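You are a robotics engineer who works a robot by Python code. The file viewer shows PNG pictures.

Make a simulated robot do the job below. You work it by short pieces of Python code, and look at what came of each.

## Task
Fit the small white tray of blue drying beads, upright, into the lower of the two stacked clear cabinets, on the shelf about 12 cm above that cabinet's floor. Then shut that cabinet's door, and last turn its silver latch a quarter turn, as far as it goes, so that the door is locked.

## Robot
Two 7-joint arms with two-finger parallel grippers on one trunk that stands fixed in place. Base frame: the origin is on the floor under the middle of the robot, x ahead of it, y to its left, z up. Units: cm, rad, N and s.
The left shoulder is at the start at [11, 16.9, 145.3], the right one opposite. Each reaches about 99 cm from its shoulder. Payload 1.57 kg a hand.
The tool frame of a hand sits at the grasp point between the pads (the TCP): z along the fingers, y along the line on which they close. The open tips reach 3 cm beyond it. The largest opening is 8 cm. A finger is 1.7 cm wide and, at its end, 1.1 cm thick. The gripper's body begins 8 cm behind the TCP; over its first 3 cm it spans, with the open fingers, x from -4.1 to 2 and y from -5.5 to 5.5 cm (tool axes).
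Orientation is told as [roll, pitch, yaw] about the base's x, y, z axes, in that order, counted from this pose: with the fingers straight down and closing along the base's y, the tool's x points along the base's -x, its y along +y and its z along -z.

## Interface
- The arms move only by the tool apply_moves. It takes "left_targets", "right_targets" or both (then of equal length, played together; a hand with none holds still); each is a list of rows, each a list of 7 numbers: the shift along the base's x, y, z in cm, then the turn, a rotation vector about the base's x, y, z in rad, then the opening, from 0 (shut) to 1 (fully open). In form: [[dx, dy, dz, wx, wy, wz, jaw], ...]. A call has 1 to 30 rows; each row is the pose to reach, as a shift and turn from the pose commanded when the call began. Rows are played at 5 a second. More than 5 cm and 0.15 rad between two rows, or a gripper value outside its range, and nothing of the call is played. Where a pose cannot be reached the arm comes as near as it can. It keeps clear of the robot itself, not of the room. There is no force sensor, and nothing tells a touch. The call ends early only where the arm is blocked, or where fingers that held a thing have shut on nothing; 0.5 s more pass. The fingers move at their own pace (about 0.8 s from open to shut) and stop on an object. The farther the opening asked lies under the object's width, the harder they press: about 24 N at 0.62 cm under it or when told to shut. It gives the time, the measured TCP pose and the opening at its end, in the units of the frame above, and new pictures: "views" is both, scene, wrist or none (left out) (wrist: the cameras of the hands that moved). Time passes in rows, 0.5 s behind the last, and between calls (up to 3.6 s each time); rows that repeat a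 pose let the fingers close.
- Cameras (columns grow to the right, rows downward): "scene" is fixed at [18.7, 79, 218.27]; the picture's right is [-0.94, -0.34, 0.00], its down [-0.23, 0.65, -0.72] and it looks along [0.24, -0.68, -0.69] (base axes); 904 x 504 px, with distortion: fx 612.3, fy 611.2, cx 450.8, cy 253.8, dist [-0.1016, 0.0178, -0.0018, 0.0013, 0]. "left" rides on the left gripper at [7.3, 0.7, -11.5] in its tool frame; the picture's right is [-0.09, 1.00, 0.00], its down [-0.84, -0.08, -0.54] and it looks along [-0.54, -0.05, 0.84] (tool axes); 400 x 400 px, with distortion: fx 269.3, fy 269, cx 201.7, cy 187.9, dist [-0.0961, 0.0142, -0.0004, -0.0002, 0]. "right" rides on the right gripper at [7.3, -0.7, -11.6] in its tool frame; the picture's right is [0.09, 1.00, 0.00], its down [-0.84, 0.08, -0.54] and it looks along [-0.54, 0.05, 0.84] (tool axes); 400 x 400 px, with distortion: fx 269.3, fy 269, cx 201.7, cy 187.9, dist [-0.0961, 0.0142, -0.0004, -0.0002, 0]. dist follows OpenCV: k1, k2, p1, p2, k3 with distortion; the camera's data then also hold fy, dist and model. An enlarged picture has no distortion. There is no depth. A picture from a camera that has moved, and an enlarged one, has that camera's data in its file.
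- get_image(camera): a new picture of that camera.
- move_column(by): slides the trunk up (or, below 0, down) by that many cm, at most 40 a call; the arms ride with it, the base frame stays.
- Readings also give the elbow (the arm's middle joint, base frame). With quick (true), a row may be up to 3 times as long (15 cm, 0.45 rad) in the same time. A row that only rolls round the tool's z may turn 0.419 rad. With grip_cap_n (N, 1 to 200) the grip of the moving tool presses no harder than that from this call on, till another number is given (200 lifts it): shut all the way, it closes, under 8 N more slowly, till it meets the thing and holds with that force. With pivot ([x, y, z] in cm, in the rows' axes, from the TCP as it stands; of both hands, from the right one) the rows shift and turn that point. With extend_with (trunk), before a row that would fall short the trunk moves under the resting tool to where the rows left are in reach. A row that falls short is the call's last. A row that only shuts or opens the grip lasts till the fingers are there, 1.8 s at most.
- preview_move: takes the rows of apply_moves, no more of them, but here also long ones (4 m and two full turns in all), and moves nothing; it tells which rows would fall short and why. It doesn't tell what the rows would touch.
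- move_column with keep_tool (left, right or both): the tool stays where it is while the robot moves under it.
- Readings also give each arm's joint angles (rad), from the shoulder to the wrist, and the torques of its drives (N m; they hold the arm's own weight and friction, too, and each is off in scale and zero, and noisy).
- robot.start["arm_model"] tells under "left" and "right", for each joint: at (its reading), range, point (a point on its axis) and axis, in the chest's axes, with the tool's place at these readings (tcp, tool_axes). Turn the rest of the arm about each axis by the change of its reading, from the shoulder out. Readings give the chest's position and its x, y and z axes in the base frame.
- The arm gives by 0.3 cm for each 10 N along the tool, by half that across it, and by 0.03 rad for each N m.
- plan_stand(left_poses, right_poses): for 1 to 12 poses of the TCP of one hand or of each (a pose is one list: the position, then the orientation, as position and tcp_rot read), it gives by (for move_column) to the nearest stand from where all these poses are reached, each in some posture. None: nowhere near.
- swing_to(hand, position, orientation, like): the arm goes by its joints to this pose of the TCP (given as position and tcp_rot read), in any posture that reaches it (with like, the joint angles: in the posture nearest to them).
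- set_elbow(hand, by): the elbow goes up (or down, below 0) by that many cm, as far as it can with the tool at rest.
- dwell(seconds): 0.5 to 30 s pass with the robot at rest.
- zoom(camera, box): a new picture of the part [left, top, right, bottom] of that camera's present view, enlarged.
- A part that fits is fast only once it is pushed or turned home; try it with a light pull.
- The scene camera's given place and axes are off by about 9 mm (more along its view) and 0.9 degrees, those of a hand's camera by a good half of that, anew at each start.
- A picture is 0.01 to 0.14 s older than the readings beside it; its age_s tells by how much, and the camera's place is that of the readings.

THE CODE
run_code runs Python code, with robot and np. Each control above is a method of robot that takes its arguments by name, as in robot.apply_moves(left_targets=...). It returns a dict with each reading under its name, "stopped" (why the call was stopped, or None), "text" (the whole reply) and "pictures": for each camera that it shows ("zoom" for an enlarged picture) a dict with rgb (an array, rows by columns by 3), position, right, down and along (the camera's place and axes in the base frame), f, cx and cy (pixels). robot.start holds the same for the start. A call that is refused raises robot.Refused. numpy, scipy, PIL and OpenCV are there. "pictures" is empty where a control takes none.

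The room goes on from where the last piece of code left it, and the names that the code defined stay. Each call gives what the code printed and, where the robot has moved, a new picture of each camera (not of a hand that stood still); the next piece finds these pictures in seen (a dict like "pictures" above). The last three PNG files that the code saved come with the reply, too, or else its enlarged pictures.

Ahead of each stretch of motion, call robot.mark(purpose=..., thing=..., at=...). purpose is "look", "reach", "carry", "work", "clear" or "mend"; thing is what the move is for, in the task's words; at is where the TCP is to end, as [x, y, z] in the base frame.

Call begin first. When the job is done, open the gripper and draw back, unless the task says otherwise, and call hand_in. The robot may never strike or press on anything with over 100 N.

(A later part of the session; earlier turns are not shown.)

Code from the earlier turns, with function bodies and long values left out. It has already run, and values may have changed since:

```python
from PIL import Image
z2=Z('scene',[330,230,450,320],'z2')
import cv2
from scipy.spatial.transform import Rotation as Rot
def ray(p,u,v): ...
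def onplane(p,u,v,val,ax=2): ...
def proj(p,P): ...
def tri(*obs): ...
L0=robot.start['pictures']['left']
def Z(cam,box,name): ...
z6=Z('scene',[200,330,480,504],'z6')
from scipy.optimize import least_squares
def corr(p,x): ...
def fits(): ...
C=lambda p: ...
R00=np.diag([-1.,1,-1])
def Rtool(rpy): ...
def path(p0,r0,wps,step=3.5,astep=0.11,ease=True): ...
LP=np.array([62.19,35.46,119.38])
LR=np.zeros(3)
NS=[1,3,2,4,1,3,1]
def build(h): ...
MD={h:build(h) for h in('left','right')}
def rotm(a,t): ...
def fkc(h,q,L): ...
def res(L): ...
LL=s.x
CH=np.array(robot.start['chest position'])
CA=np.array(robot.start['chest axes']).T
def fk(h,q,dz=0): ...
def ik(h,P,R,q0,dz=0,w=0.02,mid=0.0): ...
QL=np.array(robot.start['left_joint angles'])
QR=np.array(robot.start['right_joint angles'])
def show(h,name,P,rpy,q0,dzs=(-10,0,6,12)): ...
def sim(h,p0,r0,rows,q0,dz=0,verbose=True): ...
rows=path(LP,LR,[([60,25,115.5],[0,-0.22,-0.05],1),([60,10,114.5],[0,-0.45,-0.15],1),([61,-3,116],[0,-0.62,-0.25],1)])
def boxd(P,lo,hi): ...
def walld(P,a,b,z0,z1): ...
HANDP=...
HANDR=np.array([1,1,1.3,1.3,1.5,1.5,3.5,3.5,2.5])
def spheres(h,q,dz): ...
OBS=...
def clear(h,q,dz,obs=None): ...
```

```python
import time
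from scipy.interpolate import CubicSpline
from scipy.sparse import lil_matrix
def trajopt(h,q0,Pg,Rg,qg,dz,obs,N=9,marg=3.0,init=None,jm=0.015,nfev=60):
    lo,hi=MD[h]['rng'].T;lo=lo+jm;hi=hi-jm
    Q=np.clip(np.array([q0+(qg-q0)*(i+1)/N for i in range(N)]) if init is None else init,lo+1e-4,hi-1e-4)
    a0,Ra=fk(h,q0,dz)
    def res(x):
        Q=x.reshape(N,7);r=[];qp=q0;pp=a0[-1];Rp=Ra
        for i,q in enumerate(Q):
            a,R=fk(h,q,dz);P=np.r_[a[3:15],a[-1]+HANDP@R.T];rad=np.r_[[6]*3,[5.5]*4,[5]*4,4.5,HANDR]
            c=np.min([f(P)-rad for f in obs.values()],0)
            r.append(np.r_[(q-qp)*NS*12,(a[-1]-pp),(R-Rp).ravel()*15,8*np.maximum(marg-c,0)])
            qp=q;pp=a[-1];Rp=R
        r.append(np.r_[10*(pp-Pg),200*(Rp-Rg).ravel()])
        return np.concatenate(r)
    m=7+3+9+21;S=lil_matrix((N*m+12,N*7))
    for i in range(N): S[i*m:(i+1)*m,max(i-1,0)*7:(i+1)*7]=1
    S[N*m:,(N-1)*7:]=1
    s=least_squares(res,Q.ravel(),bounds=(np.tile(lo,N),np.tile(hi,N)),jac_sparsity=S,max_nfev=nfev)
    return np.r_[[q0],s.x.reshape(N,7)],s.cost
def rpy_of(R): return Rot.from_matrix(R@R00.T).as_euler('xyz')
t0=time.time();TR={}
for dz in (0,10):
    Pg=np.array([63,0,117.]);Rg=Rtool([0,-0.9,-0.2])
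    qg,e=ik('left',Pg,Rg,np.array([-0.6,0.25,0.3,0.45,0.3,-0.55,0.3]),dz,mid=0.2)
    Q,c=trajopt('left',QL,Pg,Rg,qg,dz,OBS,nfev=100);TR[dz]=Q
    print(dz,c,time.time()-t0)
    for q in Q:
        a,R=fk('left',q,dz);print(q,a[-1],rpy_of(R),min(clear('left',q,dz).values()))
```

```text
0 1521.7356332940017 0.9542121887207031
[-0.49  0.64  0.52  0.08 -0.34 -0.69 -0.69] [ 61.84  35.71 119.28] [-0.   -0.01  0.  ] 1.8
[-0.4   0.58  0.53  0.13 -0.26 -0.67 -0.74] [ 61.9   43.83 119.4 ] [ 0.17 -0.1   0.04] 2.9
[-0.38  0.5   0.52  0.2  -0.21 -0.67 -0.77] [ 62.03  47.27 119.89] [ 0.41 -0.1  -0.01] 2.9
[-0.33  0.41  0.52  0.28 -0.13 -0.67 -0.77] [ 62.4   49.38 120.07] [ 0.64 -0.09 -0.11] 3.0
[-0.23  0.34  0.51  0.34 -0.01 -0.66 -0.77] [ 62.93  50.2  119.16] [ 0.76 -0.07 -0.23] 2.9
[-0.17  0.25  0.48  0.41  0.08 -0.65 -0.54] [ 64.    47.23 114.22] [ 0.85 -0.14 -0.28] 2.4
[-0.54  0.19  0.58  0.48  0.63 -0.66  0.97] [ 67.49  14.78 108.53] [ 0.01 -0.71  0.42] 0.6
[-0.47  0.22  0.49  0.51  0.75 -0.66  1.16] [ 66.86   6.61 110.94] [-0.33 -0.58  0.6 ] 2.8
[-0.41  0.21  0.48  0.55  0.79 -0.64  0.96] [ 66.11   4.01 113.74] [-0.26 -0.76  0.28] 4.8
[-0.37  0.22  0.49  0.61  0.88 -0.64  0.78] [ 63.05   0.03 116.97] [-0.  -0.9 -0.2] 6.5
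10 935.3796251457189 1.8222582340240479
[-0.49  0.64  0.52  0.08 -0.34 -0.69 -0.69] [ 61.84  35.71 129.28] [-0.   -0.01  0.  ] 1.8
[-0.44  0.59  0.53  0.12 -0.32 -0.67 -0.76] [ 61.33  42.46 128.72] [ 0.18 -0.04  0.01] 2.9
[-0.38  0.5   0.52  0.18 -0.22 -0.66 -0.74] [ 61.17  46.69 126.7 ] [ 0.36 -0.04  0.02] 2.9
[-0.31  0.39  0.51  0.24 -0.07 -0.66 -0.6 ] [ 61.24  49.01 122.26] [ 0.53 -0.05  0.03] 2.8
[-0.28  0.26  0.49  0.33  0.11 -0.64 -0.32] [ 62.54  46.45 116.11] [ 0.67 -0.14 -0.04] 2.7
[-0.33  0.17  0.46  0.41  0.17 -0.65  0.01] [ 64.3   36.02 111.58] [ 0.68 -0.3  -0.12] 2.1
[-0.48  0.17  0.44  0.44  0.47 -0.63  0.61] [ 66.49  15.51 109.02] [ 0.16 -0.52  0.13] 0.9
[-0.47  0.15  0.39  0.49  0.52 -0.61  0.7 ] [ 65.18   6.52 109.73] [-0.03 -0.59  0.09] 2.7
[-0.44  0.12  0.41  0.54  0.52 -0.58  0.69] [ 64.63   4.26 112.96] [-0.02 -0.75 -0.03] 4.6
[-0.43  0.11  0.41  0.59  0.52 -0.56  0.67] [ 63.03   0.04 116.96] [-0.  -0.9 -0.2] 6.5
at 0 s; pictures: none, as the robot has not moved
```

```python
OBS['oven']=lambda P:boxd(P,[69,16,104],[130,80,178])
TR={}
for dz in (0,6,12):
  for Pg,rg in [([66,-2,119.],[0,-0.8,-0.2])]:
    Pg=np.array(Pg);Rg=Rtool(rg)
    qg,e=ik('left',Pg,Rg,np.array([-0.6,0.25,0.3,0.45,0.3,-0.55,0.3]),dz,mid=0.2)
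    best=None
    for k,qm in enumerate([[-1.2,0.55,0.62,0.1,-0.2,-0.66,-0.5],[-0.9,0.4,0.62,0.25,0.5,-0.66,0],[-0.5,0.45,0.62,0.3,0.9,-0.66,0],[-0.2,0.5,0.62,0.3,1.0,-0.66,-0.3],[-0.2,0.3,0.62,0.55,1.4,-0.66,0.5]]):
        N=12;f=CubicSpline([0,.5,1],[QL,qm,qg]);init=f(np.arange(1,N+1)/N)
        Q,c=trajopt('left',QL,Pg,Rg,qg,dz,OBS,N=N,nfev=150,init=init,marg=3.5)
        print(dz,k,round(c))
        if best is None or c<best[1]: best=(Q,c)
    TR[dz]=best[0]
    for q in best[0]:
        a,R=fk('left',q,dz);print(q,a[-1],rpy_of(R),min(clear('left',q,dz).values()))
```

```text
0 0 510
0 1 340
0 2 693
0 3 386
0 4 334
[-0.49  0.64  0.52  0.08 -0.34 -0.69 -0.69] [ 61.84  35.71 119.28] [-0.   -0.01  0.  ] 2.3
[-0.4   0.54  0.57  0.13 -0.01 -0.67 -0.74] [ 62.35  42.32 114.9 ] [ 0.06 -0.12  0.  ] 3.4
[-0.25  0.42  0.57  0.21  0.41 -0.65 -0.61] [ 63.66  46.22 111.36] [ 0.15 -0.24 -0.01] 3.3
[-0.09  0.31  0.59  0.34  0.88 -0.66 -0.27] [ 63.76  42.97 111.16] [ 0.16 -0.37 -0.05] 3.3
[-0.04  0.28  0.61  0.4   1.1  -0.67 -0.06] [ 63.44  37.51 111.73] [ 0.13 -0.42 -0.08] 3.5
[-0.02  0.27  0.61  0.45  1.24 -0.66  0.14] [ 63.18  31.87 112.43] [ 0.1  -0.46 -0.09] 3.6
[-0.04  0.26  0.61  0.49  1.31 -0.66  0.31] [ 63.06  26.16 113.03] [ 0.07 -0.49 -0.1 ] 3.5
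[-0.09  0.26  0.61  0.51  1.34 -0.66  0.46] [ 62.92  20.45 113.5 ] [ 0.05 -0.53 -0.12] 3.5
[-0.18  0.26  0.6   0.53  1.32 -0.67  0.58] [ 62.76  14.72 114.15] [ 0.04 -0.56 -0.14] 3.5
[-0.29  0.26  0.58  0.54  1.24 -0.66  0.64] [ 63.32   9.08 114.99] [ 0.02 -0.61 -0.17] 3.5
[-0.38  0.26  0.56  0.53  1.12 -0.66  0.64] [ 64.45   5.36 116.34] [ 0.02 -0.67 -0.19] 5.7
[-0.48  0.27  0.54  0.53  1.   -0.66  0.65] [ 65.33   1.68 117.66] [ 0.01 -0.74 -0.2 ] 6.3
[-0.58  0.27  0.53  0.52  0.88 -0.65  0.64] [ 65.98  -1.95 118.99] [-0.  -0.8 -0.2] 5.5
6 0 352
6 1 343
6 2 255
6 3 258
6 4 252
[-0.49  0.64  0.52  0.08 -0.34 -0.69 -0.69] [ 61.84  35.71 125.28] [-0.   -0.01  0.  ] 2.3
[-0.49  0.59  0.6   0.1  -0.1  -0.67 -0.73] [ 61.9   37.78 120.77] [-0.06 -0.08  0.01] 3.5
[-0.43  0.52  0.61  0.12  0.2  -0.67 -0.69] [ 62.45  38.94 116.99] [-0.11 -0.14  0.03] 3.5
[-0.35  0.44  0.61  0.15  0.53 -0.67 -0.61] [ 63.05  39.35 113.67] [-0.15 -0.19  0.04] 3.4
[-0.28  0.36  0.61  0.2   0.84 -0.67 -0.43] [ 63.55  37.85 111.71] [-0.17 -0.23  0.04] 3.5
[-0.24  0.31  0.61  0.26  1.06 -0.67 -0.22] [ 63.79  34.21 111.45] [-0.17 -0.26  0.04] 3.5
[-0.24  0.27  0.61  0.32  1.18 -0.67 -0.02] [ 63.77  29.37 111.71] [-0.16 -0.27  0.02] 3.5
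[-0.26  0.26  0.61  0.37  1.25 -0.67  0.16] [ 63.64  24.16 112.42] [-0.13 -0.29 -0.01] 3.5
[-0.29  0.25  0.61  0.41  1.28 -0.66  0.33] [ 63.45  18.82 113.38] [-0.1  -0.33 -0.04] 3.5
[-0.35  0.24  0.61  0.45  1.28 -0.66  0.49] [ 63.25  13.44 114.41] [-0.07 -0.39 -0.07] 3.4
[-0.44  0.23  0.61  0.48  1.18 -0.63  0.58] [ 64.55   8.1  115.83] [-0.05 -0.52 -0.11] 3.5
[-0.53  0.22  0.61  0.49  1.06 -0.6   0.65] [ 65.5    3.   117.35] [-0.02 -0.65 -0.15] 6.4
[-0.64  0.2   0.61  0.51  0.92 -0.57  0.72] [ 65.99  -1.94 118.99] [-0.  -0.8 -0.2] 5.5
12 0 367
12 1 370
12 2 248
12 3 248
12 4 248
[-0.49  0.64  0.52  0.08 -0.34 -0.69 -0.69] [ 61.84  35.71 131.28] [-0.   -0.01  0.  ] 2.3
[-0.51  0.59  0.6   0.09 -0.13 -0.67 -0.72] [ 61.52  36.98 126.13] [-0.05 -0.05  0.01] 3.5
[-0.48  0.52  0.61  0.11  0.14 -0.67 -0.68] [ 61.7   37.4  121.67] [-0.09 -0.07  0.01] 3.5
[-0.42  0.44  0.61  0.13  0.42 -0.67 -0.61] [ 61.96  37.33 117.54] [-0.12 -0.09  0.02] 3.4
[-0.38  0.36  0.61  0.17  0.71 -0.67 -0.46] [ 62.28  35.94 114.48] [-0.14 -0.12  0.02] 3.4
[-0.35  0.3   0.61  0.23  0.95 -0.67 -0.26] [ 62.54  32.73 113.22] [-0.14 -0.14  0.02] 3.5
[-0.34  0.26  0.61  0.29  1.09 -0.67 -0.05] [ 62.69  28.23 113.33] [-0.12 -0.16 -0.  ] 3.5
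[-0.36  0.23  0.61  0.34  1.16 -0.66  0.13] [ 63.04  23.24 113.82] [-0.09 -0.21 -0.03] 3.5
[-0.39  0.22  0.61  0.39  1.19 -0.64  0.29] [ 63.39  18.08 114.43] [-0.07 -0.27 -0.05] 3.7
[-0.44  0.2   0.61  0.43  1.18 -0.63  0.45] [ 63.34  12.93 115.09] [-0.04 -0.35 -0.08] 3.5
[-0.51  0.19  0.61  0.46  1.09 -0.59  0.56] [ 64.68   7.83 116.23] [-0.03 -0.49 -0.12] 3.6
[-0.59  0.17  0.61  0.48  0.97 -0.56  0.65] [ 65.57   2.85 117.53] [-0.01 -0.64 -0.16] 6.3
[-0.68  0.15  0.6   0.49  0.82 -0.52  0.74] [ 66.    -1.95 119.  ] [-0.  -0.8 -0.2] 5.5
at 0 s; pictures: none, as the robot has not moved
```

```python
def doorpose(th,H=np.array([76.,-18.5]),r=26,off=3,z=133.5):
    d=np.array([-np.sin(th),np.cos(th)]);n=np.array([-np.cos(th),-np.sin(th)])
    return np.r_[H+r*d+off*n,z]
for dz in (0,12):
    q=np.array([0.6,0.2,0.0,0.5,0.,-0.4,0.])
    for th in (100,85,70,55,40,20,0):
        t=np.radians(th);P=doorpose(t)
        q,e=ik('right',P,Rtool([0,-np.pi/2,t]),q,dz,w=0.1,mid=0.2);print(dz,th,P,q,round(e,2),fk('right',q,dz)[0][9])
```

```text
0 100 [ 50.92 -25.97 133.5 ] [ 0.55  0.32  0.2   0.31  2.42 -0.68 -0.72] 7.52 [ 36.24 -42.49 118.55]
0 85 [ 49.84 -19.22 133.5 ] [ 0.59  0.31  0.17  0.37  2.29 -0.65 -0.67] 0.0 [ 35.7  -41.73 118.27]
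0 70 [ 50.54 -12.43 133.5 ] [ 0.58  0.24  0.18  0.52  2.11 -0.5  -0.43] 0.0 [ 32.75 -38.45 116.44]
0 55 [ 52.98  -6.04 133.5 ] [ 0.46  0.2   0.23  0.62  1.7  -0.4  -0.05] 0.0 [ 32.32 -34.21 116.72]
0 40 [ 56.99  -0.51 133.5 ] [ 0.16  0.2   0.3   0.65  1.17 -0.38  0.29] 2.14 [ 35.61 -28.14 117.87]
0 20 [ 64.29   4.91 133.5 ] [-0.39  0.19  0.33  0.63  0.31 -0.48  0.54] 0.0 [ 38.1  -14.68 117.58]
0 0 [ 73.    7.5 133.5] [-0.83  0.26  0.3   0.45 -0.36 -0.43  0.53] 0.0 [ 39.45  -1.45 118.39]
12 100 [ 50.92 -25.97 133.5 ] [ 0.34  0.22  0.4   0.31  2.51 -0.68 -1.07] 9.44 [ 30.75 -40.95 124.85]
12 85 [ 49.84 -19.22 133.5 ] [ 0.46  0.22  0.29  0.34  2.33 -0.67 -1.03] 0.0 [ 31.37 -40.24 123.54]
12 70 [ 50.54 -12.43 133.5 ] [ 0.53  0.13  0.25  0.5   2.17 -0.5  -0.82] 0.0 [ 27.2  -36.2  120.69]
12 55 [ 52.98  -6.04 133.5 ] [ 0.43  0.07  0.24  0.6   1.74 -0.37 -0.52] 0.0 [ 25.78 -30.97 119.55]
12 40 [ 56.99  -0.51 133.5 ] [ 0.1   0.04  0.21  0.65  0.98 -0.32 -0.09] 0.29 [ 27.49 -23.92 118.76]
12 20 [ 64.29   4.91 133.5 ] [-0.44  0.08  0.13  0.59 -0.03 -0.35  0.28] 0.0 [ 30.98 -11.71 118.76]
12 0 [ 73.    7.5 133.5] [-0.73  0.19  0.13  0.43 -0.68 -0.34  0.67] 0.0 [ 35.58  -1.85 121.81]
at 0 s; pictures: none, as the robot has not moved
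```

```python
robot.mark(purpose='reach',thing='small white tray of blue drying beads',at=[64,0,118])
r=robot.move_column(by=11,keep_tool='left');print(r['text'])
def upd(r):
    global ST,LP,LR,RP,RR,QL,QR,DZ
    ST=r;LP=np.array(r['left_position']);LR=np.array(r['left_tcp_rot']);RP=np.array(r['right_position']);RR=np.array(r['right_tcp_rot'])
    QL=np.array(r['left_joint angles']);QR=np.array(r['right_joint angles']);DZ=r['chest position'][2]-CH[2]
upd(r)
rows=path(LP,LR,[([62,32,114],[-0.14,-0.13,0.02],1),([62.5,21,114],[-0.08,-0.25,-0.04],1),([62.5,10,115],[-0.04,-0.52,-0.12],1),([63,0,118],[0,-0.9,-0.22],1)])
o=sim('left',LP,LR,rows,QL,DZ)
print([min(clear('left',q,DZ).values()) for q,_,_ in o])
print(robot.preview_move(left_targets=rows)['text'])
```

```text
t: 2.3
left_position: [62.16, 35.54, 119.42]
left_tcp_rot: [0.003, 0.004, 0.0]
left_grip_width: 8.01
left_joint angles: [-0.581, 0.618, 0.616, 0.007, -0.267, -0.565, -0.67]
left_joint torques: [-0.64, 7.38, -2.32, 3.23, -0.08, -0.1, 0.0]
left_elbow: [46.47, 23.51, 146.44]
right_position: [43.77, -64.15, 129.78]
right_tcp_rot: [0.002, 0.002, 0.0]
right_grip_width: 8.01
right_joint angles: [0.346, 0.641, 0.396, 0.045, -0.269, -0.663, -1.218]
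right_joint torques: [2.44, 11.25, -2.31, 4.63, -0.17, -0.09, -0.16]
right_elbow: [36.77, -45.83, 152.42]
trunk travel left (down, up): [-87.7, 1.3]
chest position: [0.39, -0.21, 148.2]
chest axes: [[1.0, 0.0, -0.003], [0.0, 1.0, 0.0008], [0.003, -0.0008, 1.0]]
[ 62.09  34.85 117.52] [-0.57  0.65  0.63 -0.03 -0.29 -0.53 -0.66] 0.14 elb [ 46.25  24.48 146.83] wr [ 59.06  34.39 143.98]
[ 62.03  33.75 115.34] [-0.53  0.65  0.63 -0.06 -0.22 -0.5  -0.67] 0.92 elb [ 46.16  25.59 145.97] wr [ 58.85  35.22 141.68]
[ 62.    32.18 114.01] [-0.52  0.65  0.63 -0.07 -0.18 -0.48 -0.68] 1.86 elb [ 46.18  25.85 145.37] wr [ 58.86  35.05 140.09]
[ 62.07  29.91 114.  ] [-0.55  0.65  0.63 -0.08 -0.17 -0.47 -0.65] 3.06 elb [ 46.5   24.51 145.28] wr [ 59.53  33.16 139.88]
[ 62.26  26.78 114.  ] [-0.62  0.65  0.63 -0.08 -0.18 -0.46 -0.6 ] 4.22 elb [ 46.92  22.13 145.22] wr [ 60.5   29.9  139.75]
[ 62.45  23.21 114.  ] [-0.7   0.65  0.63 -0.08 -0.2  -0.45 -0.54] 5.32 elb [ 47.23  19.22 145.16] wr [ 61.37  25.89 139.62]
[ 62.5   19.74 114.02] [-0.77  0.65  0.63 -0.08 -0.2  -0.43 -0.49] 6.57 elb [ 47.3   16.53 145.04] wr [ 61.9   22.09 139.38]
[ 62.5   16.25 114.23] [-0.85  0.65  0.63 -0.09 -0.21 -0.41 -0.44] 8.18 elb [ 47.17  13.81 144.92] wr [ 62.15  18.21 139.14]
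[ 62.5   12.85 114.61] [-0.92  0.65  0.63 -0.09 -0.21 -0.38 -0.39] 9.86 elb [ 46.82  10.98 144.78] wr [ 62.11  14.15 138.88]
[ 62.5    9.79 115.03] [-1.    0.65  0.63 -0.1  -0.23 -0.35 -0.33] 11.34 elb [ 46.27   8.25 144.59] wr [ 61.74  10.2  138.49]
[ 62.55   7.1  115.55] [-1.07  0.65  0.63 -0.11 -0.26 -0.31 -0.26] 12.56 elb [ 45.56   5.73 144.37] wr [ 61.08   6.51 138.02]
[ 62.65   4.75 116.19] [-1.13  0.65  0.63 -0.11 -0.31 -0.27 -0.17] 13.58 elb [ 44.73   3.42 144.08] wr [ 60.17   3.07 137.4 ]
[ 62.78   2.77 116.86] [-1.19  0.65  0.63 -0.13 -0.39 -0.22 -0.06] 14.39 elb [ 43.84   1.37 143.65] wr [ 59.03  -0.03 136.43]
[ 62.9    1.18 117.49] [-1.23  0.65  0.63 -0.15 -0.55 -0.17  0.12] 14.97 elb [ 42.96  -0.33 143.  ] wr [ 57.61  -2.72 134.89]
[ 63.  -0. 118.] [-1.26  0.65  0.63 -0.18 -0.96 -0.1   0.57] 15.3 elb [ 42.19  -1.51 141.93] wr [ 55.78  -4.79 132.35]
[2.5, 2.5, 2.1, 1.3, 0.2, -0.9, -1.8, -2.8, -3.6, 0.2, 0.1, -1.0, -1.9, -2.5, -2.7]
left hand would fall short: row 2, 3, 4, 5, 6, 7, 8, 9, 10, 11, 12, 13, 14, 15 (row 2: joint 3, 6 at its end (1 is at the shoulder); short by 1.2 cm and 0.035 rad; another posture of the arm reaches the last pose; with extend_with the robot looks for a place from which the rows are in reach)
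at 2 s; pictures: scene, right
```

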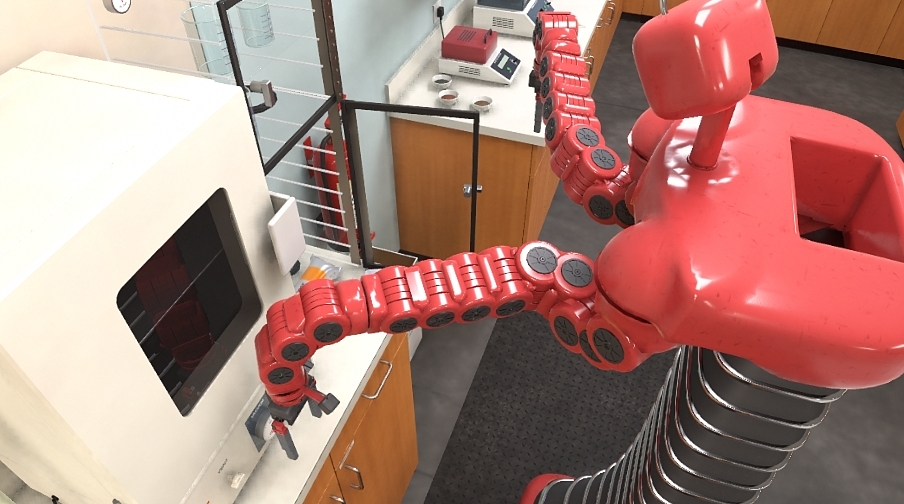

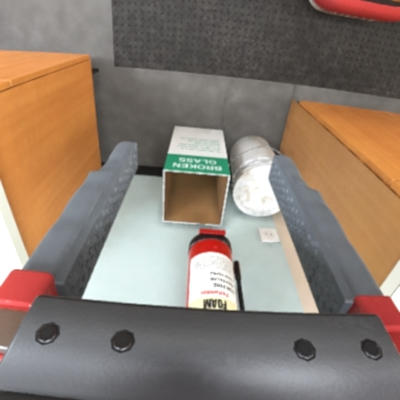

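```python
def nullcurve(h,q0,dz,j,vals,P=None,R=None):
    a,R_=fk(h,q0,dz);P=a[-1] if P is None else P;R=R_ if R is None else R;q=q0.copy()
    for v in vals:
        def res(x):
            a,Rq=fk(h,x,dz);return np.r_[a[-1]-P,30*Rot.from_matrix(Rq@R.T).as_rotvec(),30*(x[j]-v)]
        s=least_squares(res,q);q=s.x;print(np.round(q,3).tolist(),round(s.cost,3),fk(h,q,dz)[0][9])
nullcurve('left',QL,DZ,4,np.arange(-0.3,1.5,0.15))
Pg=np.array([64,-1,118.]);Rg=Rtool([0,-0.85,-0.2])
qg,e=ik('left',Pg,Rg,np.array([-0.6,0.25,0.3,0.45,0.3,-0.55,0.3]),DZ,mid=0.2)
Q,c=trajopt('left',QL,Pg,Rg,qg,DZ,OBS,N=12,nfev=200,init=TR[12][1:],marg=3.3,jm=0.03)
for q in Q:
    a,R=fk('left',q,DZ);print(q,a[-1],rpy_of(R),min(clear('left',q,DZ).values()),a[9])
```

```text
[-0.578, 0.63, 0.616, -0.003, -0.3, -0.555, -0.665] 0.0 [ 46.54  23.73 146.83]
[-0.583, 0.576, 0.615, 0.043, -0.15, -0.599, -0.675] 0.0 [ 46.51  23.47 144.8 ]
[-0.564, 0.524, 0.609, 0.087, -0.0, -0.641, -0.654] 0.0 [ 46.29  23.82 142.83]
[-0.518, 0.476, 0.597, 0.132, 0.15, -0.681, -0.604] 0.0 [ 45.92  24.74 141.  ]
[-0.433, 0.433, 0.57, 0.181, 0.3, -0.721, -0.522] 0.0 [ 45.44  26.26 139.27]
[-0.199, 0.389, 0.461, 0.265, 0.45, -0.776, -0.362] 0.0 [ 44.98  29.29 136.94]
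[-0.187, 0.365, 0.49, 0.29, 0.592, -0.783, -0.291] 0.542 [ 43.6   30.33 136.18]
[-0.217, 0.345, 0.545, 0.301, 0.734, -0.778, -0.239] 2.162 [ 42.15  30.97 135.9 ]
[-0.25, 0.324, 0.603, 0.307, 0.876, -0.768, -0.19] 4.859 [ 40.67  31.53 135.8 ]
[-0.291, 0.302, 0.666, 0.309, 1.017, -0.753, -0.148] 8.68 [ 39.13  31.96 135.87]
[-0.347, 0.275, 0.737, 0.304, 1.159, -0.732, -0.118] 13.638 [ 37.54  32.18 136.14]
[-0.432, 0.238, 0.819, 0.286, 1.303, -0.704, -0.107] 19.608 [ 35.91  32.   136.62]
[-0.58  0.62  0.62  0.01 -0.27 -0.56 -0.67] [ 61.7   35.59 118.87] [-0.  0.  0.] 2.3 [ 46.55  23.62 146.38]
[-0.46  0.54  0.6   0.05  0.05 -0.61 -0.69] [ 61.31  37.19 116.59] [-0.1  -0.02  0.03] 3.2 [ 45.99  26.99 142.67]
[-0.43  0.46  0.6   0.1   0.33 -0.64 -0.63] [ 61.75  36.95 114.29] [-0.13 -0.05  0.03] 3.3 [ 44.94  28.26 138.66]
[-0.38  0.38  0.6   0.15  0.62 -0.65 -0.52] [ 62.32  36.36 112.18] [-0.15 -0.1   0.02] 3.2 [ 43.2   29.83 134.98]
[-0.33  0.31  0.6   0.21  0.89 -0.65 -0.34] [ 62.91  34.55 111.2 ] [-0.15 -0.16  0.02] 3.3 [ 41.13  31.11 132.22]
[-0.31  0.27  0.6   0.27  1.05 -0.65 -0.15] [ 63.12  30.77 111.17] [-0.13 -0.18  0.01] 3.3 [ 39.87  30.96 130.85]
[-0.31  0.24  0.6   0.33  1.13 -0.65  0.04] [ 63.42  26.33 111.72] [-0.11 -0.22 -0.02] 3.3 [ 39.3   29.96 130.3 ]
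[-0.32  0.22  0.59  0.38  1.17 -0.63  0.21] [ 63.67  21.69 112.37] [-0.08 -0.28 -0.04] 3.4 [ 38.97  28.56 129.95]
[-0.33  0.2   0.59  0.43  1.18 -0.62  0.37] [ 63.54  17.02 113.07] [-0.05 -0.35 -0.06] 3.3 [ 38.6   27.01 129.71]
[-0.36  0.18  0.59  0.47  1.16 -0.6   0.52] [ 63.29  12.36 113.89] [-0.03 -0.44 -0.09] 3.3 [ 38.23  25.24 129.49]
[-0.42  0.17  0.59  0.5   1.07 -0.58  0.63] [ 63.92   7.78 115.11] [-0.02 -0.57 -0.12] 4.0 [ 37.98  23.09 129.02]
[-0.48  0.15  0.59  0.53  0.95 -0.55  0.73] [ 64.16   3.33 116.47] [-0.01 -0.71 -0.16] 6.6 [ 37.52  20.95 128.41]
[-0.56  0.13  0.6   0.55  0.81 -0.52  0.83] [ 64.01  -0.95 117.99] [-0.   -0.85 -0.2 ] 7.4 [ 36.87  18.88 127.66]
at 2 s; pictures: none, as the robot has not moved
```

```python
def wps_of(h,Q,dz,jaw=1):
    return [(fk(h,q,dz)[0][-1],rpy_of(fk(h,q,dz)[1]),jaw) for q in Q[1:]]
wp=wps_of('left',Q,DZ)
off=LP-fk('left',QL,DZ)[0][-1];print(off)
wp=[(p+off,r,j) for p,r,j in wp]
rows=path(LP,LR,wp);print(len(rows))
print(robot.preview_move(left_targets=rows)['text'])
```

```text
[ 0.46 -0.05  0.55]
17
every row is in reach
at 2 s; pictures: scene
```

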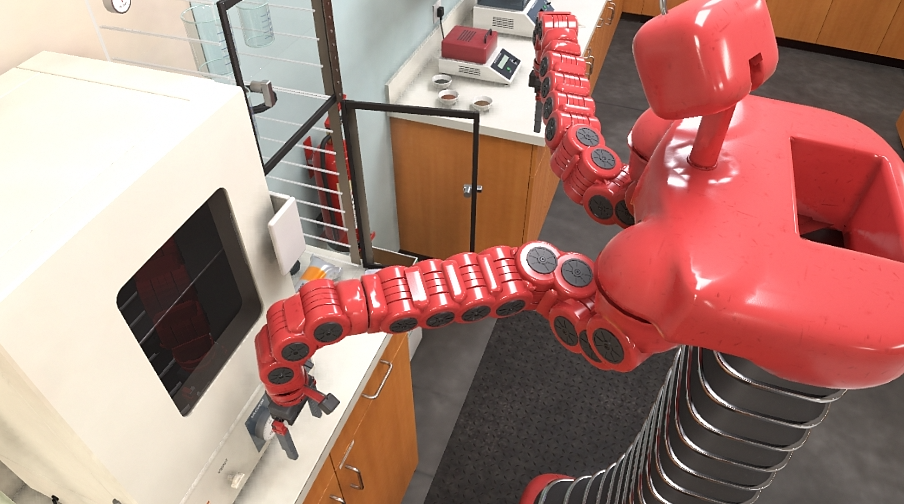

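```python
robot.mark(purpose='reach',thing='small white tray of blue drying beads',at=[64.5,-1,118.5])
r=robot.apply_moves(left_targets=rows,views='both');upd(r);print(r['text'])
L1=r['pictures']['left'];S1=r['pictures']['scene']
def big(p,name,k=2.4,rot=False):
    im=Image.fromarray(p['rgb']);im=im.resize((int(im.width*k),int(im.height*k)),Image.LANCZOS)
    (im.rotate(180) if rot else im).save(name+'.png')
big(L1,'L1',2)
s1=Z('scene',[290,230,450,350],'s1')
```

```text
t: 8.7
left_position: [64.41, -0.82, 118.25]
left_tcp_rot: [-0.002, -0.85, -0.196]
left_grip_width: 8.01
left_joint angles: [-0.508, 0.133, 0.506, 0.553, 0.684, -0.548, 0.742]
left_joint torques: [0.27, 9.83, 3.04, 1.53, -0.87, 0.37, 0.02]
left_elbow: [36.39, 18.16, 125.59]
right_position: [43.73, -64.13, 129.83]
right_tcp_rot: [0.002, 0.002, 0.0]
right_grip_width: 8.01
right_joint angles: [0.347, 0.639, 0.394, 0.047, -0.269, -0.665, -1.216]
right_joint torques: [1.91, 10.81, -2.42, 4.34, -0.07, -0.19, -0.17]
right_elbow: [36.77, -45.83, 152.42]
left joints allow a turn about the tool's z of: [3.84, -3.491]
trunk travel left (down, up): [-87.7, 1.3]
chest position: [0.36, -0.22, 148.36]
chest axes: [[1.0, 0.0, -0.0026], [0.0, 1.0, 0.0012], [0.0026, -0.0012, 1.0]]
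at 9 s; pictures: scene, left, L1.png, s1.png
```

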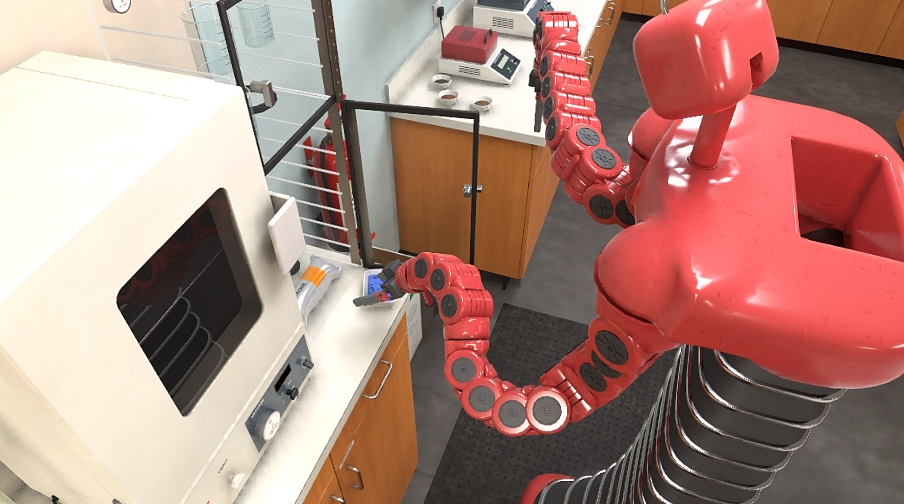

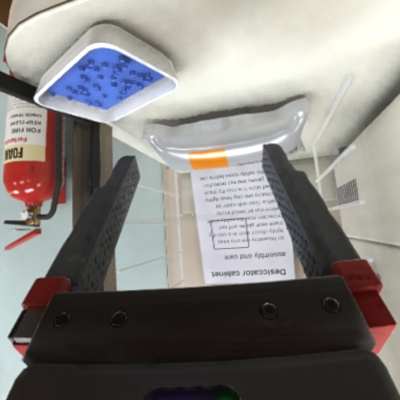

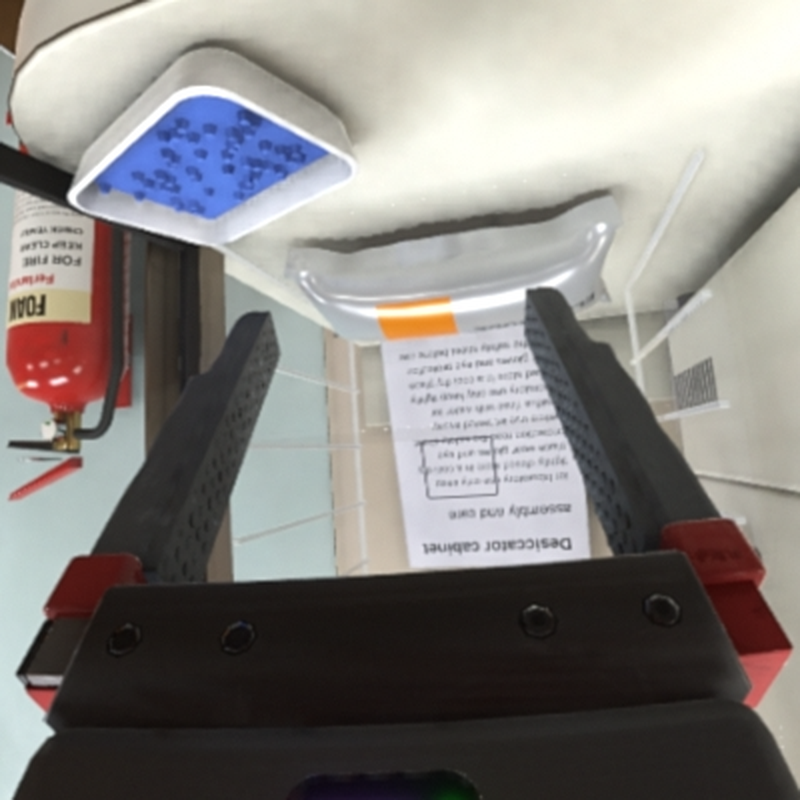

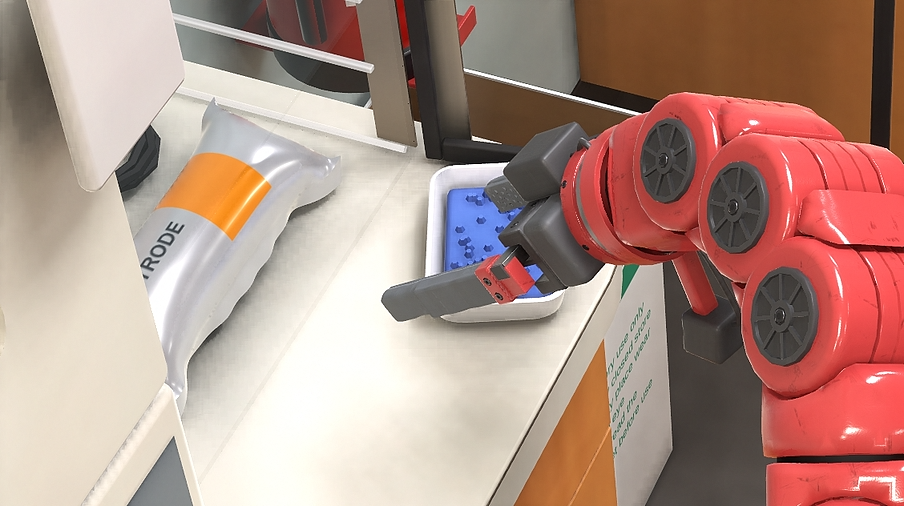

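```python
def ZB(cam,box,name,k=2,rot=False):
    p=robot.zoom(camera=cam,box=box)['pictures']['zoom'];big(p,name,k,rot);return p
l1a=ZB('left',[25,0,185,160],'l1a')
l1b=ZB('left',[110,140,270,300],'l1b')
l1c=ZB('left',[230,60,400,230],'l1c')
print(l1a['rgb'].shape,L1['position'])
```

```text
(400, 400, 3) [ 51.39   2.42 120.44]
at 9 s; pictures: l1a.png, l1b.png, l1c.png
```

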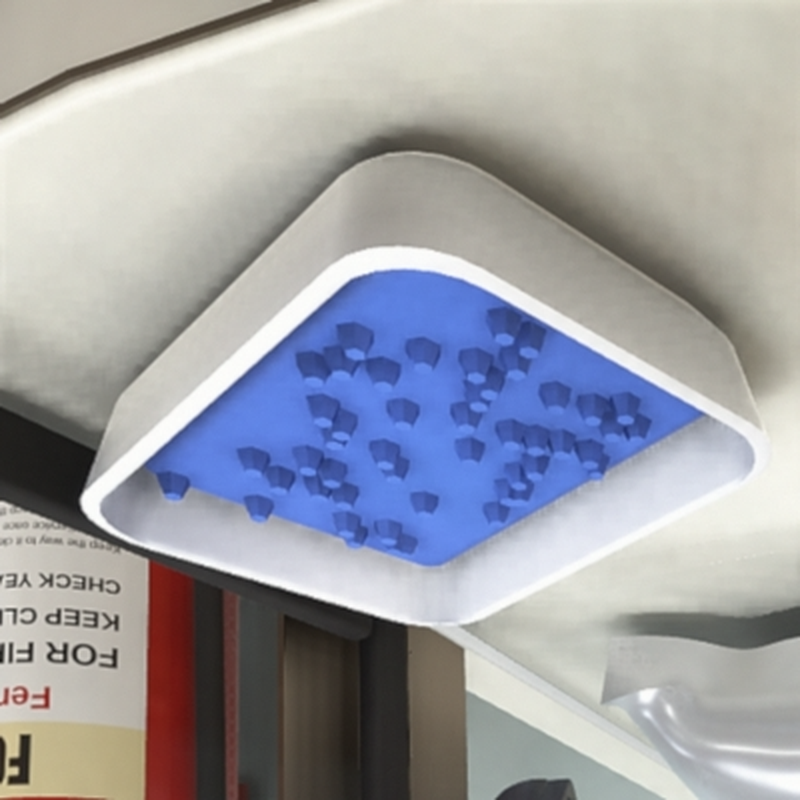

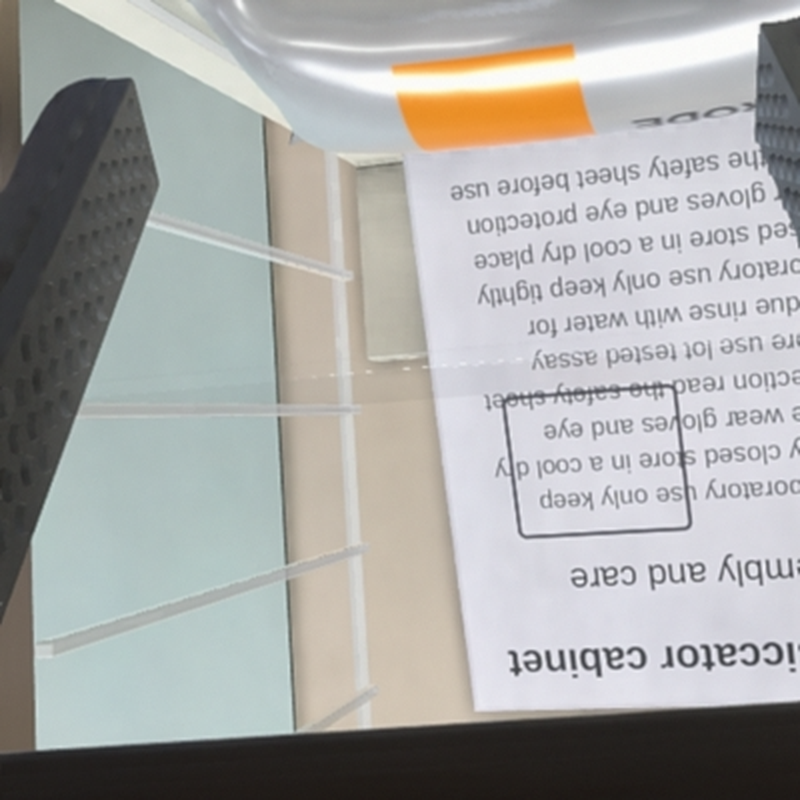

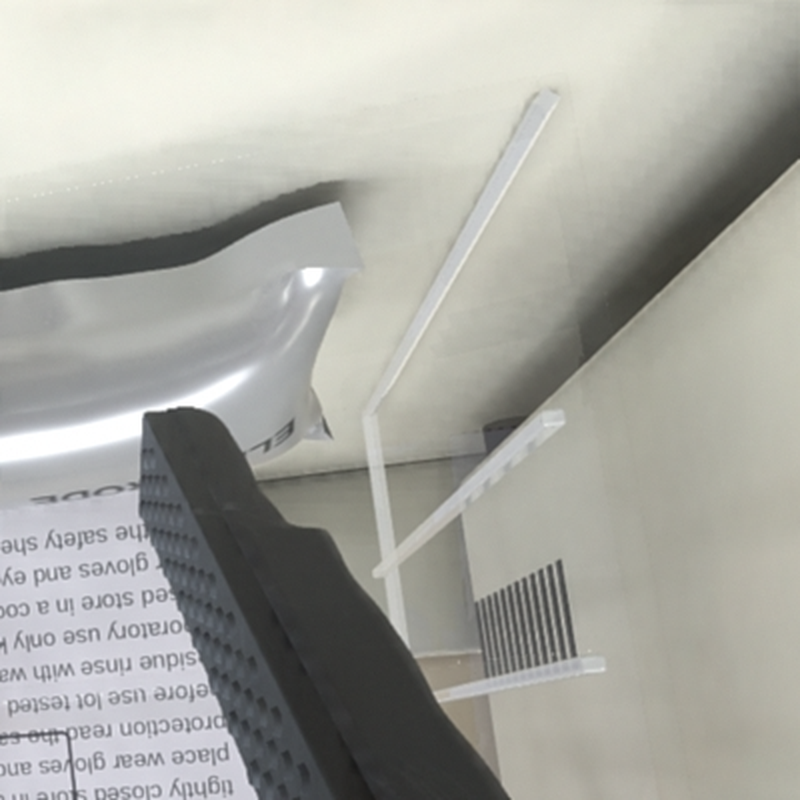

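```python
s2=Z('scene',[340,262,420,312],'s2')
s3=Z('scene',[250,160,400,272],'s3')
s4=Z('scene',[500,70,600,140],'s4')
```

```text
at 9 s; pictures: s2.png, s3.png, s4.png
```

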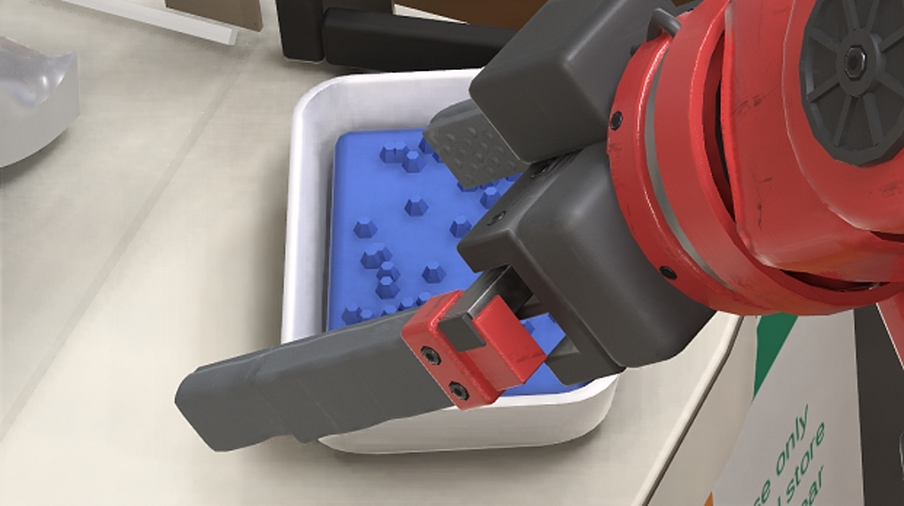

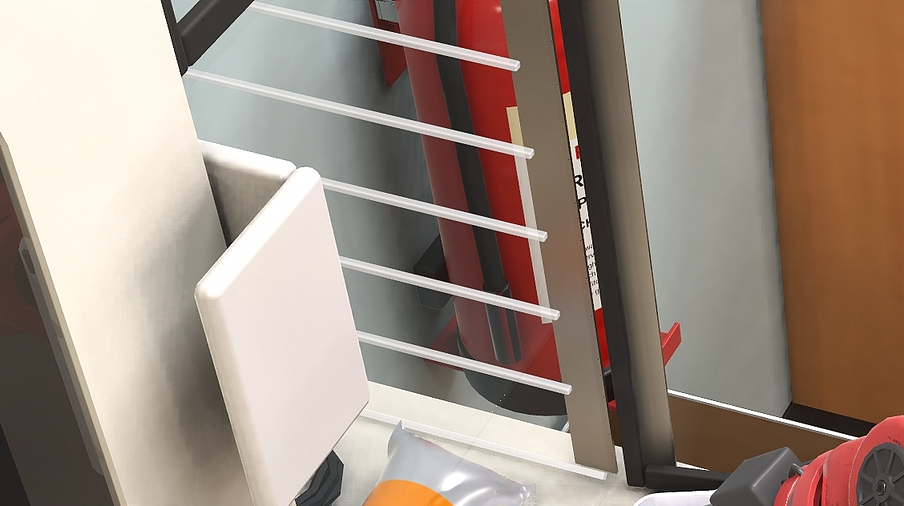

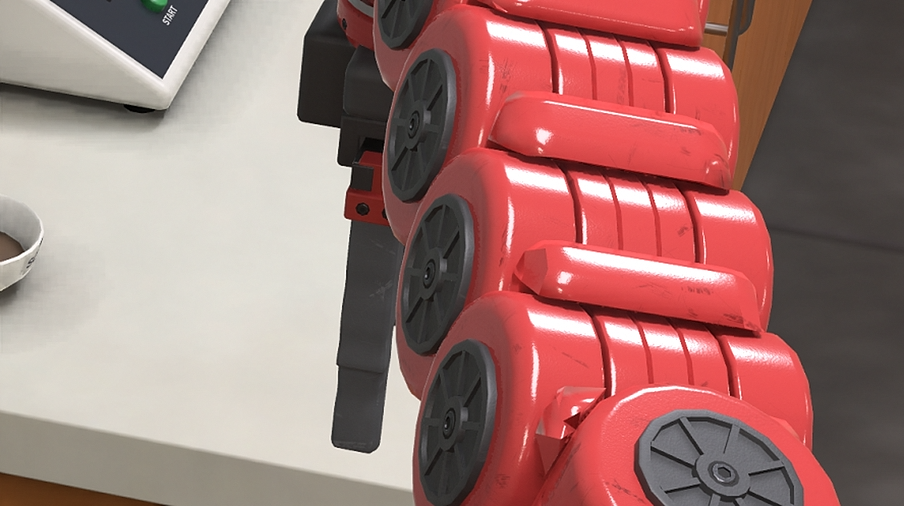

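```python
def tpose(P,r): return (np.array(P,float).copy(),Rtool(r))
T0L=tpose(robot.start['left_position'],robot.start['left_tcp_rot']);T1L=tpose(LP,LR);T1R=tpose(RP,RR);T0R=tpose(robot.start['right_position'],robot.start['right_tcp_rot'])
def hc(p,T,x): return corr(p,np.r_[T[1]@x[:3],T[1]@x[3:6]])
def tp(T,v): return T[0]+T[1]@np.array(v,float)
h2=lambda u,v:((u+.5)/2-.5,(v+.5)/2-.5)
# observations: (pic, kind, T, pointspec, uv, sigma_rad)
OB=[]
def add(p,kind,T,spec,uv,sig=0.0015): OB.append((p,kind,T,spec,np.array(uv,float),sig))
add(z6,'s',None,tp(T0L,[0,4.6,3]),(324,365));add(z6,'s',None,tp(T0L,[0,-4.1,3]),(394,243))
add(s4,'s',None,tp(T1R,[0,4.6,3]),(354,450));add(s2,'s',None,tp(T1L,[0,4.6,3]),(193,427));add(s2,'s',None,tp(T1L,[0,-4.0,3]),(446,162))
add(l1b,'l',T1L,tp(T1L,[0,-4.0,3]),h2(146,131),0.004);add(l1c,'l',T1L,tp(T1L,[0,4.0,3]),h2(141,462),0.004)
for i,uv in zip(range(1,6),[(569,390),(557,315),(544,236),(531,153),(517,66)]): add(s3,'s',None,('rail',0,0,i),uv,0.0008)
for i,uv in zip(range(1,5),[(350,276),(358,409),(366,549),(375,690)]): add(l1b,'l',T1L,('rail',1,0,i),h2(*uv),0.002)
add(l1b,'l',T1L,('rail',0,0,3),h2(44,650),0.002)
add(l1c,'l',T1L,('rail',0,1,1),h2(553,418),0.002);add(l1c,'l',T1L,('rail',0,1,2),h2(594,664),0.002);add(l1c,'l',T1L,('rail',1,1,1),h2(379,572),0.002)
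for n,a,b in [('b1',(z2,459,244),(174,496)),('b2',(z2,426,251),(259,518)),('b3',(s2,416,203),(425,512)),('b4',(s2,365,223),(497,521)),('b5',(s2,351,308),(597,473))]:
    add(a[0],'s',None,n,a[1:],0.0008);add(l1a,'l',T1L,n,h2(*b),0.002)
add(s2,'s',None,'pc',(75,52));add(l1a,'l',T1L,'pc',h2(603,703),0.003)
add(z6,'s',None,'vent',(165,432),0.004);add(L0,'l',T0L,'vent',(357,228),0.015)
add(z6,'s',None,'dh',(527,186),0.003);add(L0,'l',T0L,'dh',(40,112),0.01)
def bundle():
    names=sorted({o[3] for o in OB if isinstance(o[3],str)})
    x0=np.r_[np.zeros(18),[78,-15,104,6,28,28,0]]
    for n in names: x0=np.r_[x0,tri(*[(o[0],*o[4]) for o in OB if isinstance(o[3],str) and o[3]==n])[0]]
    def cam(o,x): return corr(o[0],x[:6]) if o[1]=='s' else hc(o[0],o[2],x[6:12] if o[1]=='l' else x[12:18])
    def pt(s,x):
        if isinstance(s,str): k=25+3*names.index(s);return x[k:k+3]
        if isinstance(s,tuple):
            ox,oy,oz,pi,D,W,ya=x[18:25];return np.array([ox+s[1]*D*np.cos(ya)-s[2]*W*np.sin(ya),oy+s[1]*D*np.sin(ya)+s[2]*W*np.cos(ya),oz+pi*s[3]])
        return s
    def res(x):
        r=[x[:3]/0.6,x[3:6]/0.01,x[6:9]/0.33,x[9:12]/0.0055,x[12:15]/0.33,x[15:18]/0.0055]
        for o in OB: r.append((proj(cam(o,x),pt(o[3],x))[0]-o[4])/o[0]['f']/o[5])
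        return np.concatenate(r)
    s=least_squares(res,x0,loss='soft_l1',f_scale=2,x_scale='jac');x=s.x;sd=np.sqrt(np.diag(np.linalg.pinv(s.jac.T@s.jac)))
    print('scene',x[:3],np.degrees(x[3:6]),'left',x[6:9],np.degrees(x[9:12]),'right',x[12:15],np.degrees(x[15:18]));print('cab',x[18:25],np.degrees(x[24]),sd[18:25]);print(np.round(s.fun[18:],1))
    PT={n:pt(n,x) for n in names};print(PT);return x,PT
X,PT=bundle();SX=X[:6];LX=X[6:12]
```

```text
scene [-0.11 -0.66 -0.7 ] [0.74 0.4  0.05] left [ 0.56  0.28 -0.72] [ 0.03 -0.11  0.12] right [0. 0. 0.] [-0. -0.  0.]
cab [ 78.26 -14.83 108.19   5.52  23.34  26.23  -0.01] -0.5067699911545597 [0.16 0.13 0.12 0.04 0.25 0.16 0.01]
[ 0.8 -2.  -0.4  0.9  0.3 -0.1  1.6 -1.1 -0.4  0.7  0.2 -0.1  0.5 -0.3 -0.3 -0.2 -0.2  0.   0.1  0.2  0.   0.2  0.1 -0.1  0.1 -0.2 -0.   0.2 -0.
 -0.4 -0.3  0.2 -0.   0.1  0.2 -0.6 -0.2  0.3  0.1  0.7 -0.6  0.6 -0.3  0.1 -0.2  0.2 -0.1  0.1  0.1 -0.2  0.1 -0.1  0.1 -0.1  0.  -0.  -0.   0.
 -0.   0.   0.1 -0.2  0.1 -0.1 -0.  -0.   0.  -0.   0.2  0.4 -0.2  0.3]
{'b1': array([ 67.32, -13.94, 108.67]), 'b2': array([ 68.47, -13.11, 108.71]), 'b3': array([ 69.49, -10.23, 108.68]), 'b4': array([ 70.38,  -9.24, 108.64]), 'b5': array([ 69.53,  -6.63, 108.62]), 'dh': array([62.36, 14.42, 97.85]), 'pc': array([ 79.22, -11.56, 109.21]), 'vent': array([ 69.27,  47.47, 116.08])}
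at 9 s; pictures: none, as the robot has not moved
```

```python
H1=lambda p:hc(p,T1L,LX)
rimobs=[(C(z2),[(304,330),(306,270),(308,245),(322,226),(350,220),(420,217),(460,215),(484,222),(491,240),(492,290),(492,325)]),
        (C(s2),[(282,335),(287,230),(293,130),(350,75),(450,69),(520,407),(560,404),(600,391)]),
        (H1(l1a),[h2(*a) for a in [(80,505),(100,474),(200,381),(300,287),(350,255),(400,245),(460,257),(600,332),(720,397),(760,430),(770,455),(755,485),(620,553),(500,613),(440,626),(300,598),(150,556),(100,535)]])]
def rr(P,x):
    c,s=np.cos(x[2]),np.sin(x[2]);d=P[:2]-x[:2];q=np.abs([c*d[0]+s*d[1],-s*d[0]+c*d[1]])-(x[3:5]/2-x[5])
    return np.linalg.norm(np.maximum(q,0))+min(q.max(),0)-x[5]
s=least_squares(lambda x:[rr(onplane(p,u,v,x[6]),x) for p,uv in rimobs for u,v in uv],[68,-9,0.4,7,8,1,109.5],loss='soft_l1',f_scale=0.1);TRAY=s.x
print(TRAY,np.degrees(TRAY[2]),s.fun)
# bottom edge of the tray, assuming small taper
for zb in (106.5,107,107.5):
    print(zb,[round(rr(onplane(H1(l1a),*h2(*a),zb),TRAY),2) for a in [(130,378),(250,262),(410,151),(600,250),(715,322)]],[round(rr(onplane(C(s2),*a,zb),TRAY),2) for a in [(360,453),(450,450),(550,445)]])
    print('  edge',[onplane(C(z6),u,v,zb) for u,v in [(325,505),(573,55)]],onplane(H1(l1a),*h2(200,40),zb),onplane(hc(L0,T0L,LX),200,106,zb))
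print('floor strip',onplane(H1(l1c),*h2(548,97),78.3,0),onplane(C(s2),233,36,-14.9,1))
for x in (77.5,78.3,79): print('shelf edge',[onplane(H1(l1b),*h2(*a),x,0) for a in [(300,375),(520,359)]])
print('floor edge',[onplane(H1(l1c),*h2(*a),107.5) for a in [(10,199),(245,156)]],[onplane(C(s2),*a,107.5) for a in [(250,60),(10,420)]])
```

```text
[ 67.89  -9.11   0.41   7.98  11.08   1.64 109.27] 23.610749037467627 [-0.    0.04  0.02  0.06 -0.04 -0.05 -0.02  0.08 -0.02  0.01  0.01  0.02  0.02 -0.01 -0.05 -0.03 -0.02 -0.05  0.01 -0.04  0.01 -0.02 -0.03 -0.04
  0.04  0.02  0.02  0.09 -0.05 -0.05  0.05  0.   -0.05 -0.13  0.05  0.09  0.06]
106.5 [np.float64(-0.67), np.float64(-0.98), np.float64(-1.48), np.float64(-1.39), np.float64(-0.78)] [np.float64(-1.24), np.float64(-1.2), np.float64(-1.2)]
  edge [array([ 61.31,  45.19, 106.5 ]), array([ 61.15,   6.56, 106.5 ])] [ 61.67  -7.98 106.5 ] [ 61.38  35.68 106.5 ]
107 [np.float64(-0.6), np.float64(-0.69), np.float64(-1.02), np.float64(-0.9), np.float64(-0.81)] [np.float64(-0.81), np.float64(-0.77), np.float64(-0.77)]
  edge [array([ 61.12,  45.34, 107.  ]), array([ 60.96,   6.88, 107.  ])] [ 61.28  -7.59 107.  ] [ 61.24  35.7  107.  ]
107.5 [np.float64(-0.32), np.float64(-0.4), np.float64(-0.44), np.float64(-0.4), np.float64(-0.38)] [np.float64(-0.38), np.float64(-0.34), np.float64(-0.34)]
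  edge [array([ 60.93,  45.49, 107.5 ]), array([ 60.77,   7.2 , 107.5 ])] [ 60.88  -7.21 107.5 ] [ 61.1   35.71 107.5 ]
floor strip [ 78.3   12.27 106.34] [ 76.8  -14.9  107.34]
shelf edge [array([ 77.5 ,  -7.87, 118.99]), array([ 77.5 ,  -2.94, 119.04])]
shelf edge [array([ 78.3 ,  -8.19, 118.94]), array([ 78.3 ,  -3.11, 119.  ])]
shelf edge [array([ 79.  ,  -8.47, 118.9 ]), array([ 79.  ,  -3.26, 118.96])]
floor edge [array([ 75.97,   0.18, 107.5 ]), array([ 76.07,   5.43, 107.5 ])] [array([ 75.95, -14.16, 107.5 ]), array([ 76.08,  -1.58, 107.5 ])]
at 9 s; pictures: none, as the robot has not moved
```

```python
def ZA(cam,box,name,n=8,k=2,gain=6,sig=15):
    ps=[robot.zoom(camera=cam,box=box)['pictures']['zoom'] for _ in range(n)]
    a=np.mean([p['rgb'].astype(float) for p in ps],0);g=a.mean(2)
    m=cv2.medianBlur(g.astype(np.uint8),2*sig+1).astype(float);m=cv2.GaussianBlur(m,(0,0),2)
    e=np.clip(128+gain*(g-m),0,255).astype(np.uint8)
    Image.fromarray(e).resize((int(e.shape[1]*k),int(e.shape[0]*k)),Image.LANCZOS).save(name+'.png');p=dict(ps[0]);p['avg']=a;return p
l1d=ZA('left',[115,180,205,270],'l1d',gain=12,sig=40)
l1e=ZA('left',[290,150,390,250],'l1e',gain=12,sig=40)
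s5=ZA('scene',[230,90,400,280],'s5',k=1.5,gain=14,n=6)
print(H1(L1)['position'])
```

```text
[ 50.55   2.88 120.5 ]
at 9 s; pictures: l1d.png, l1e.png, s5.png
```

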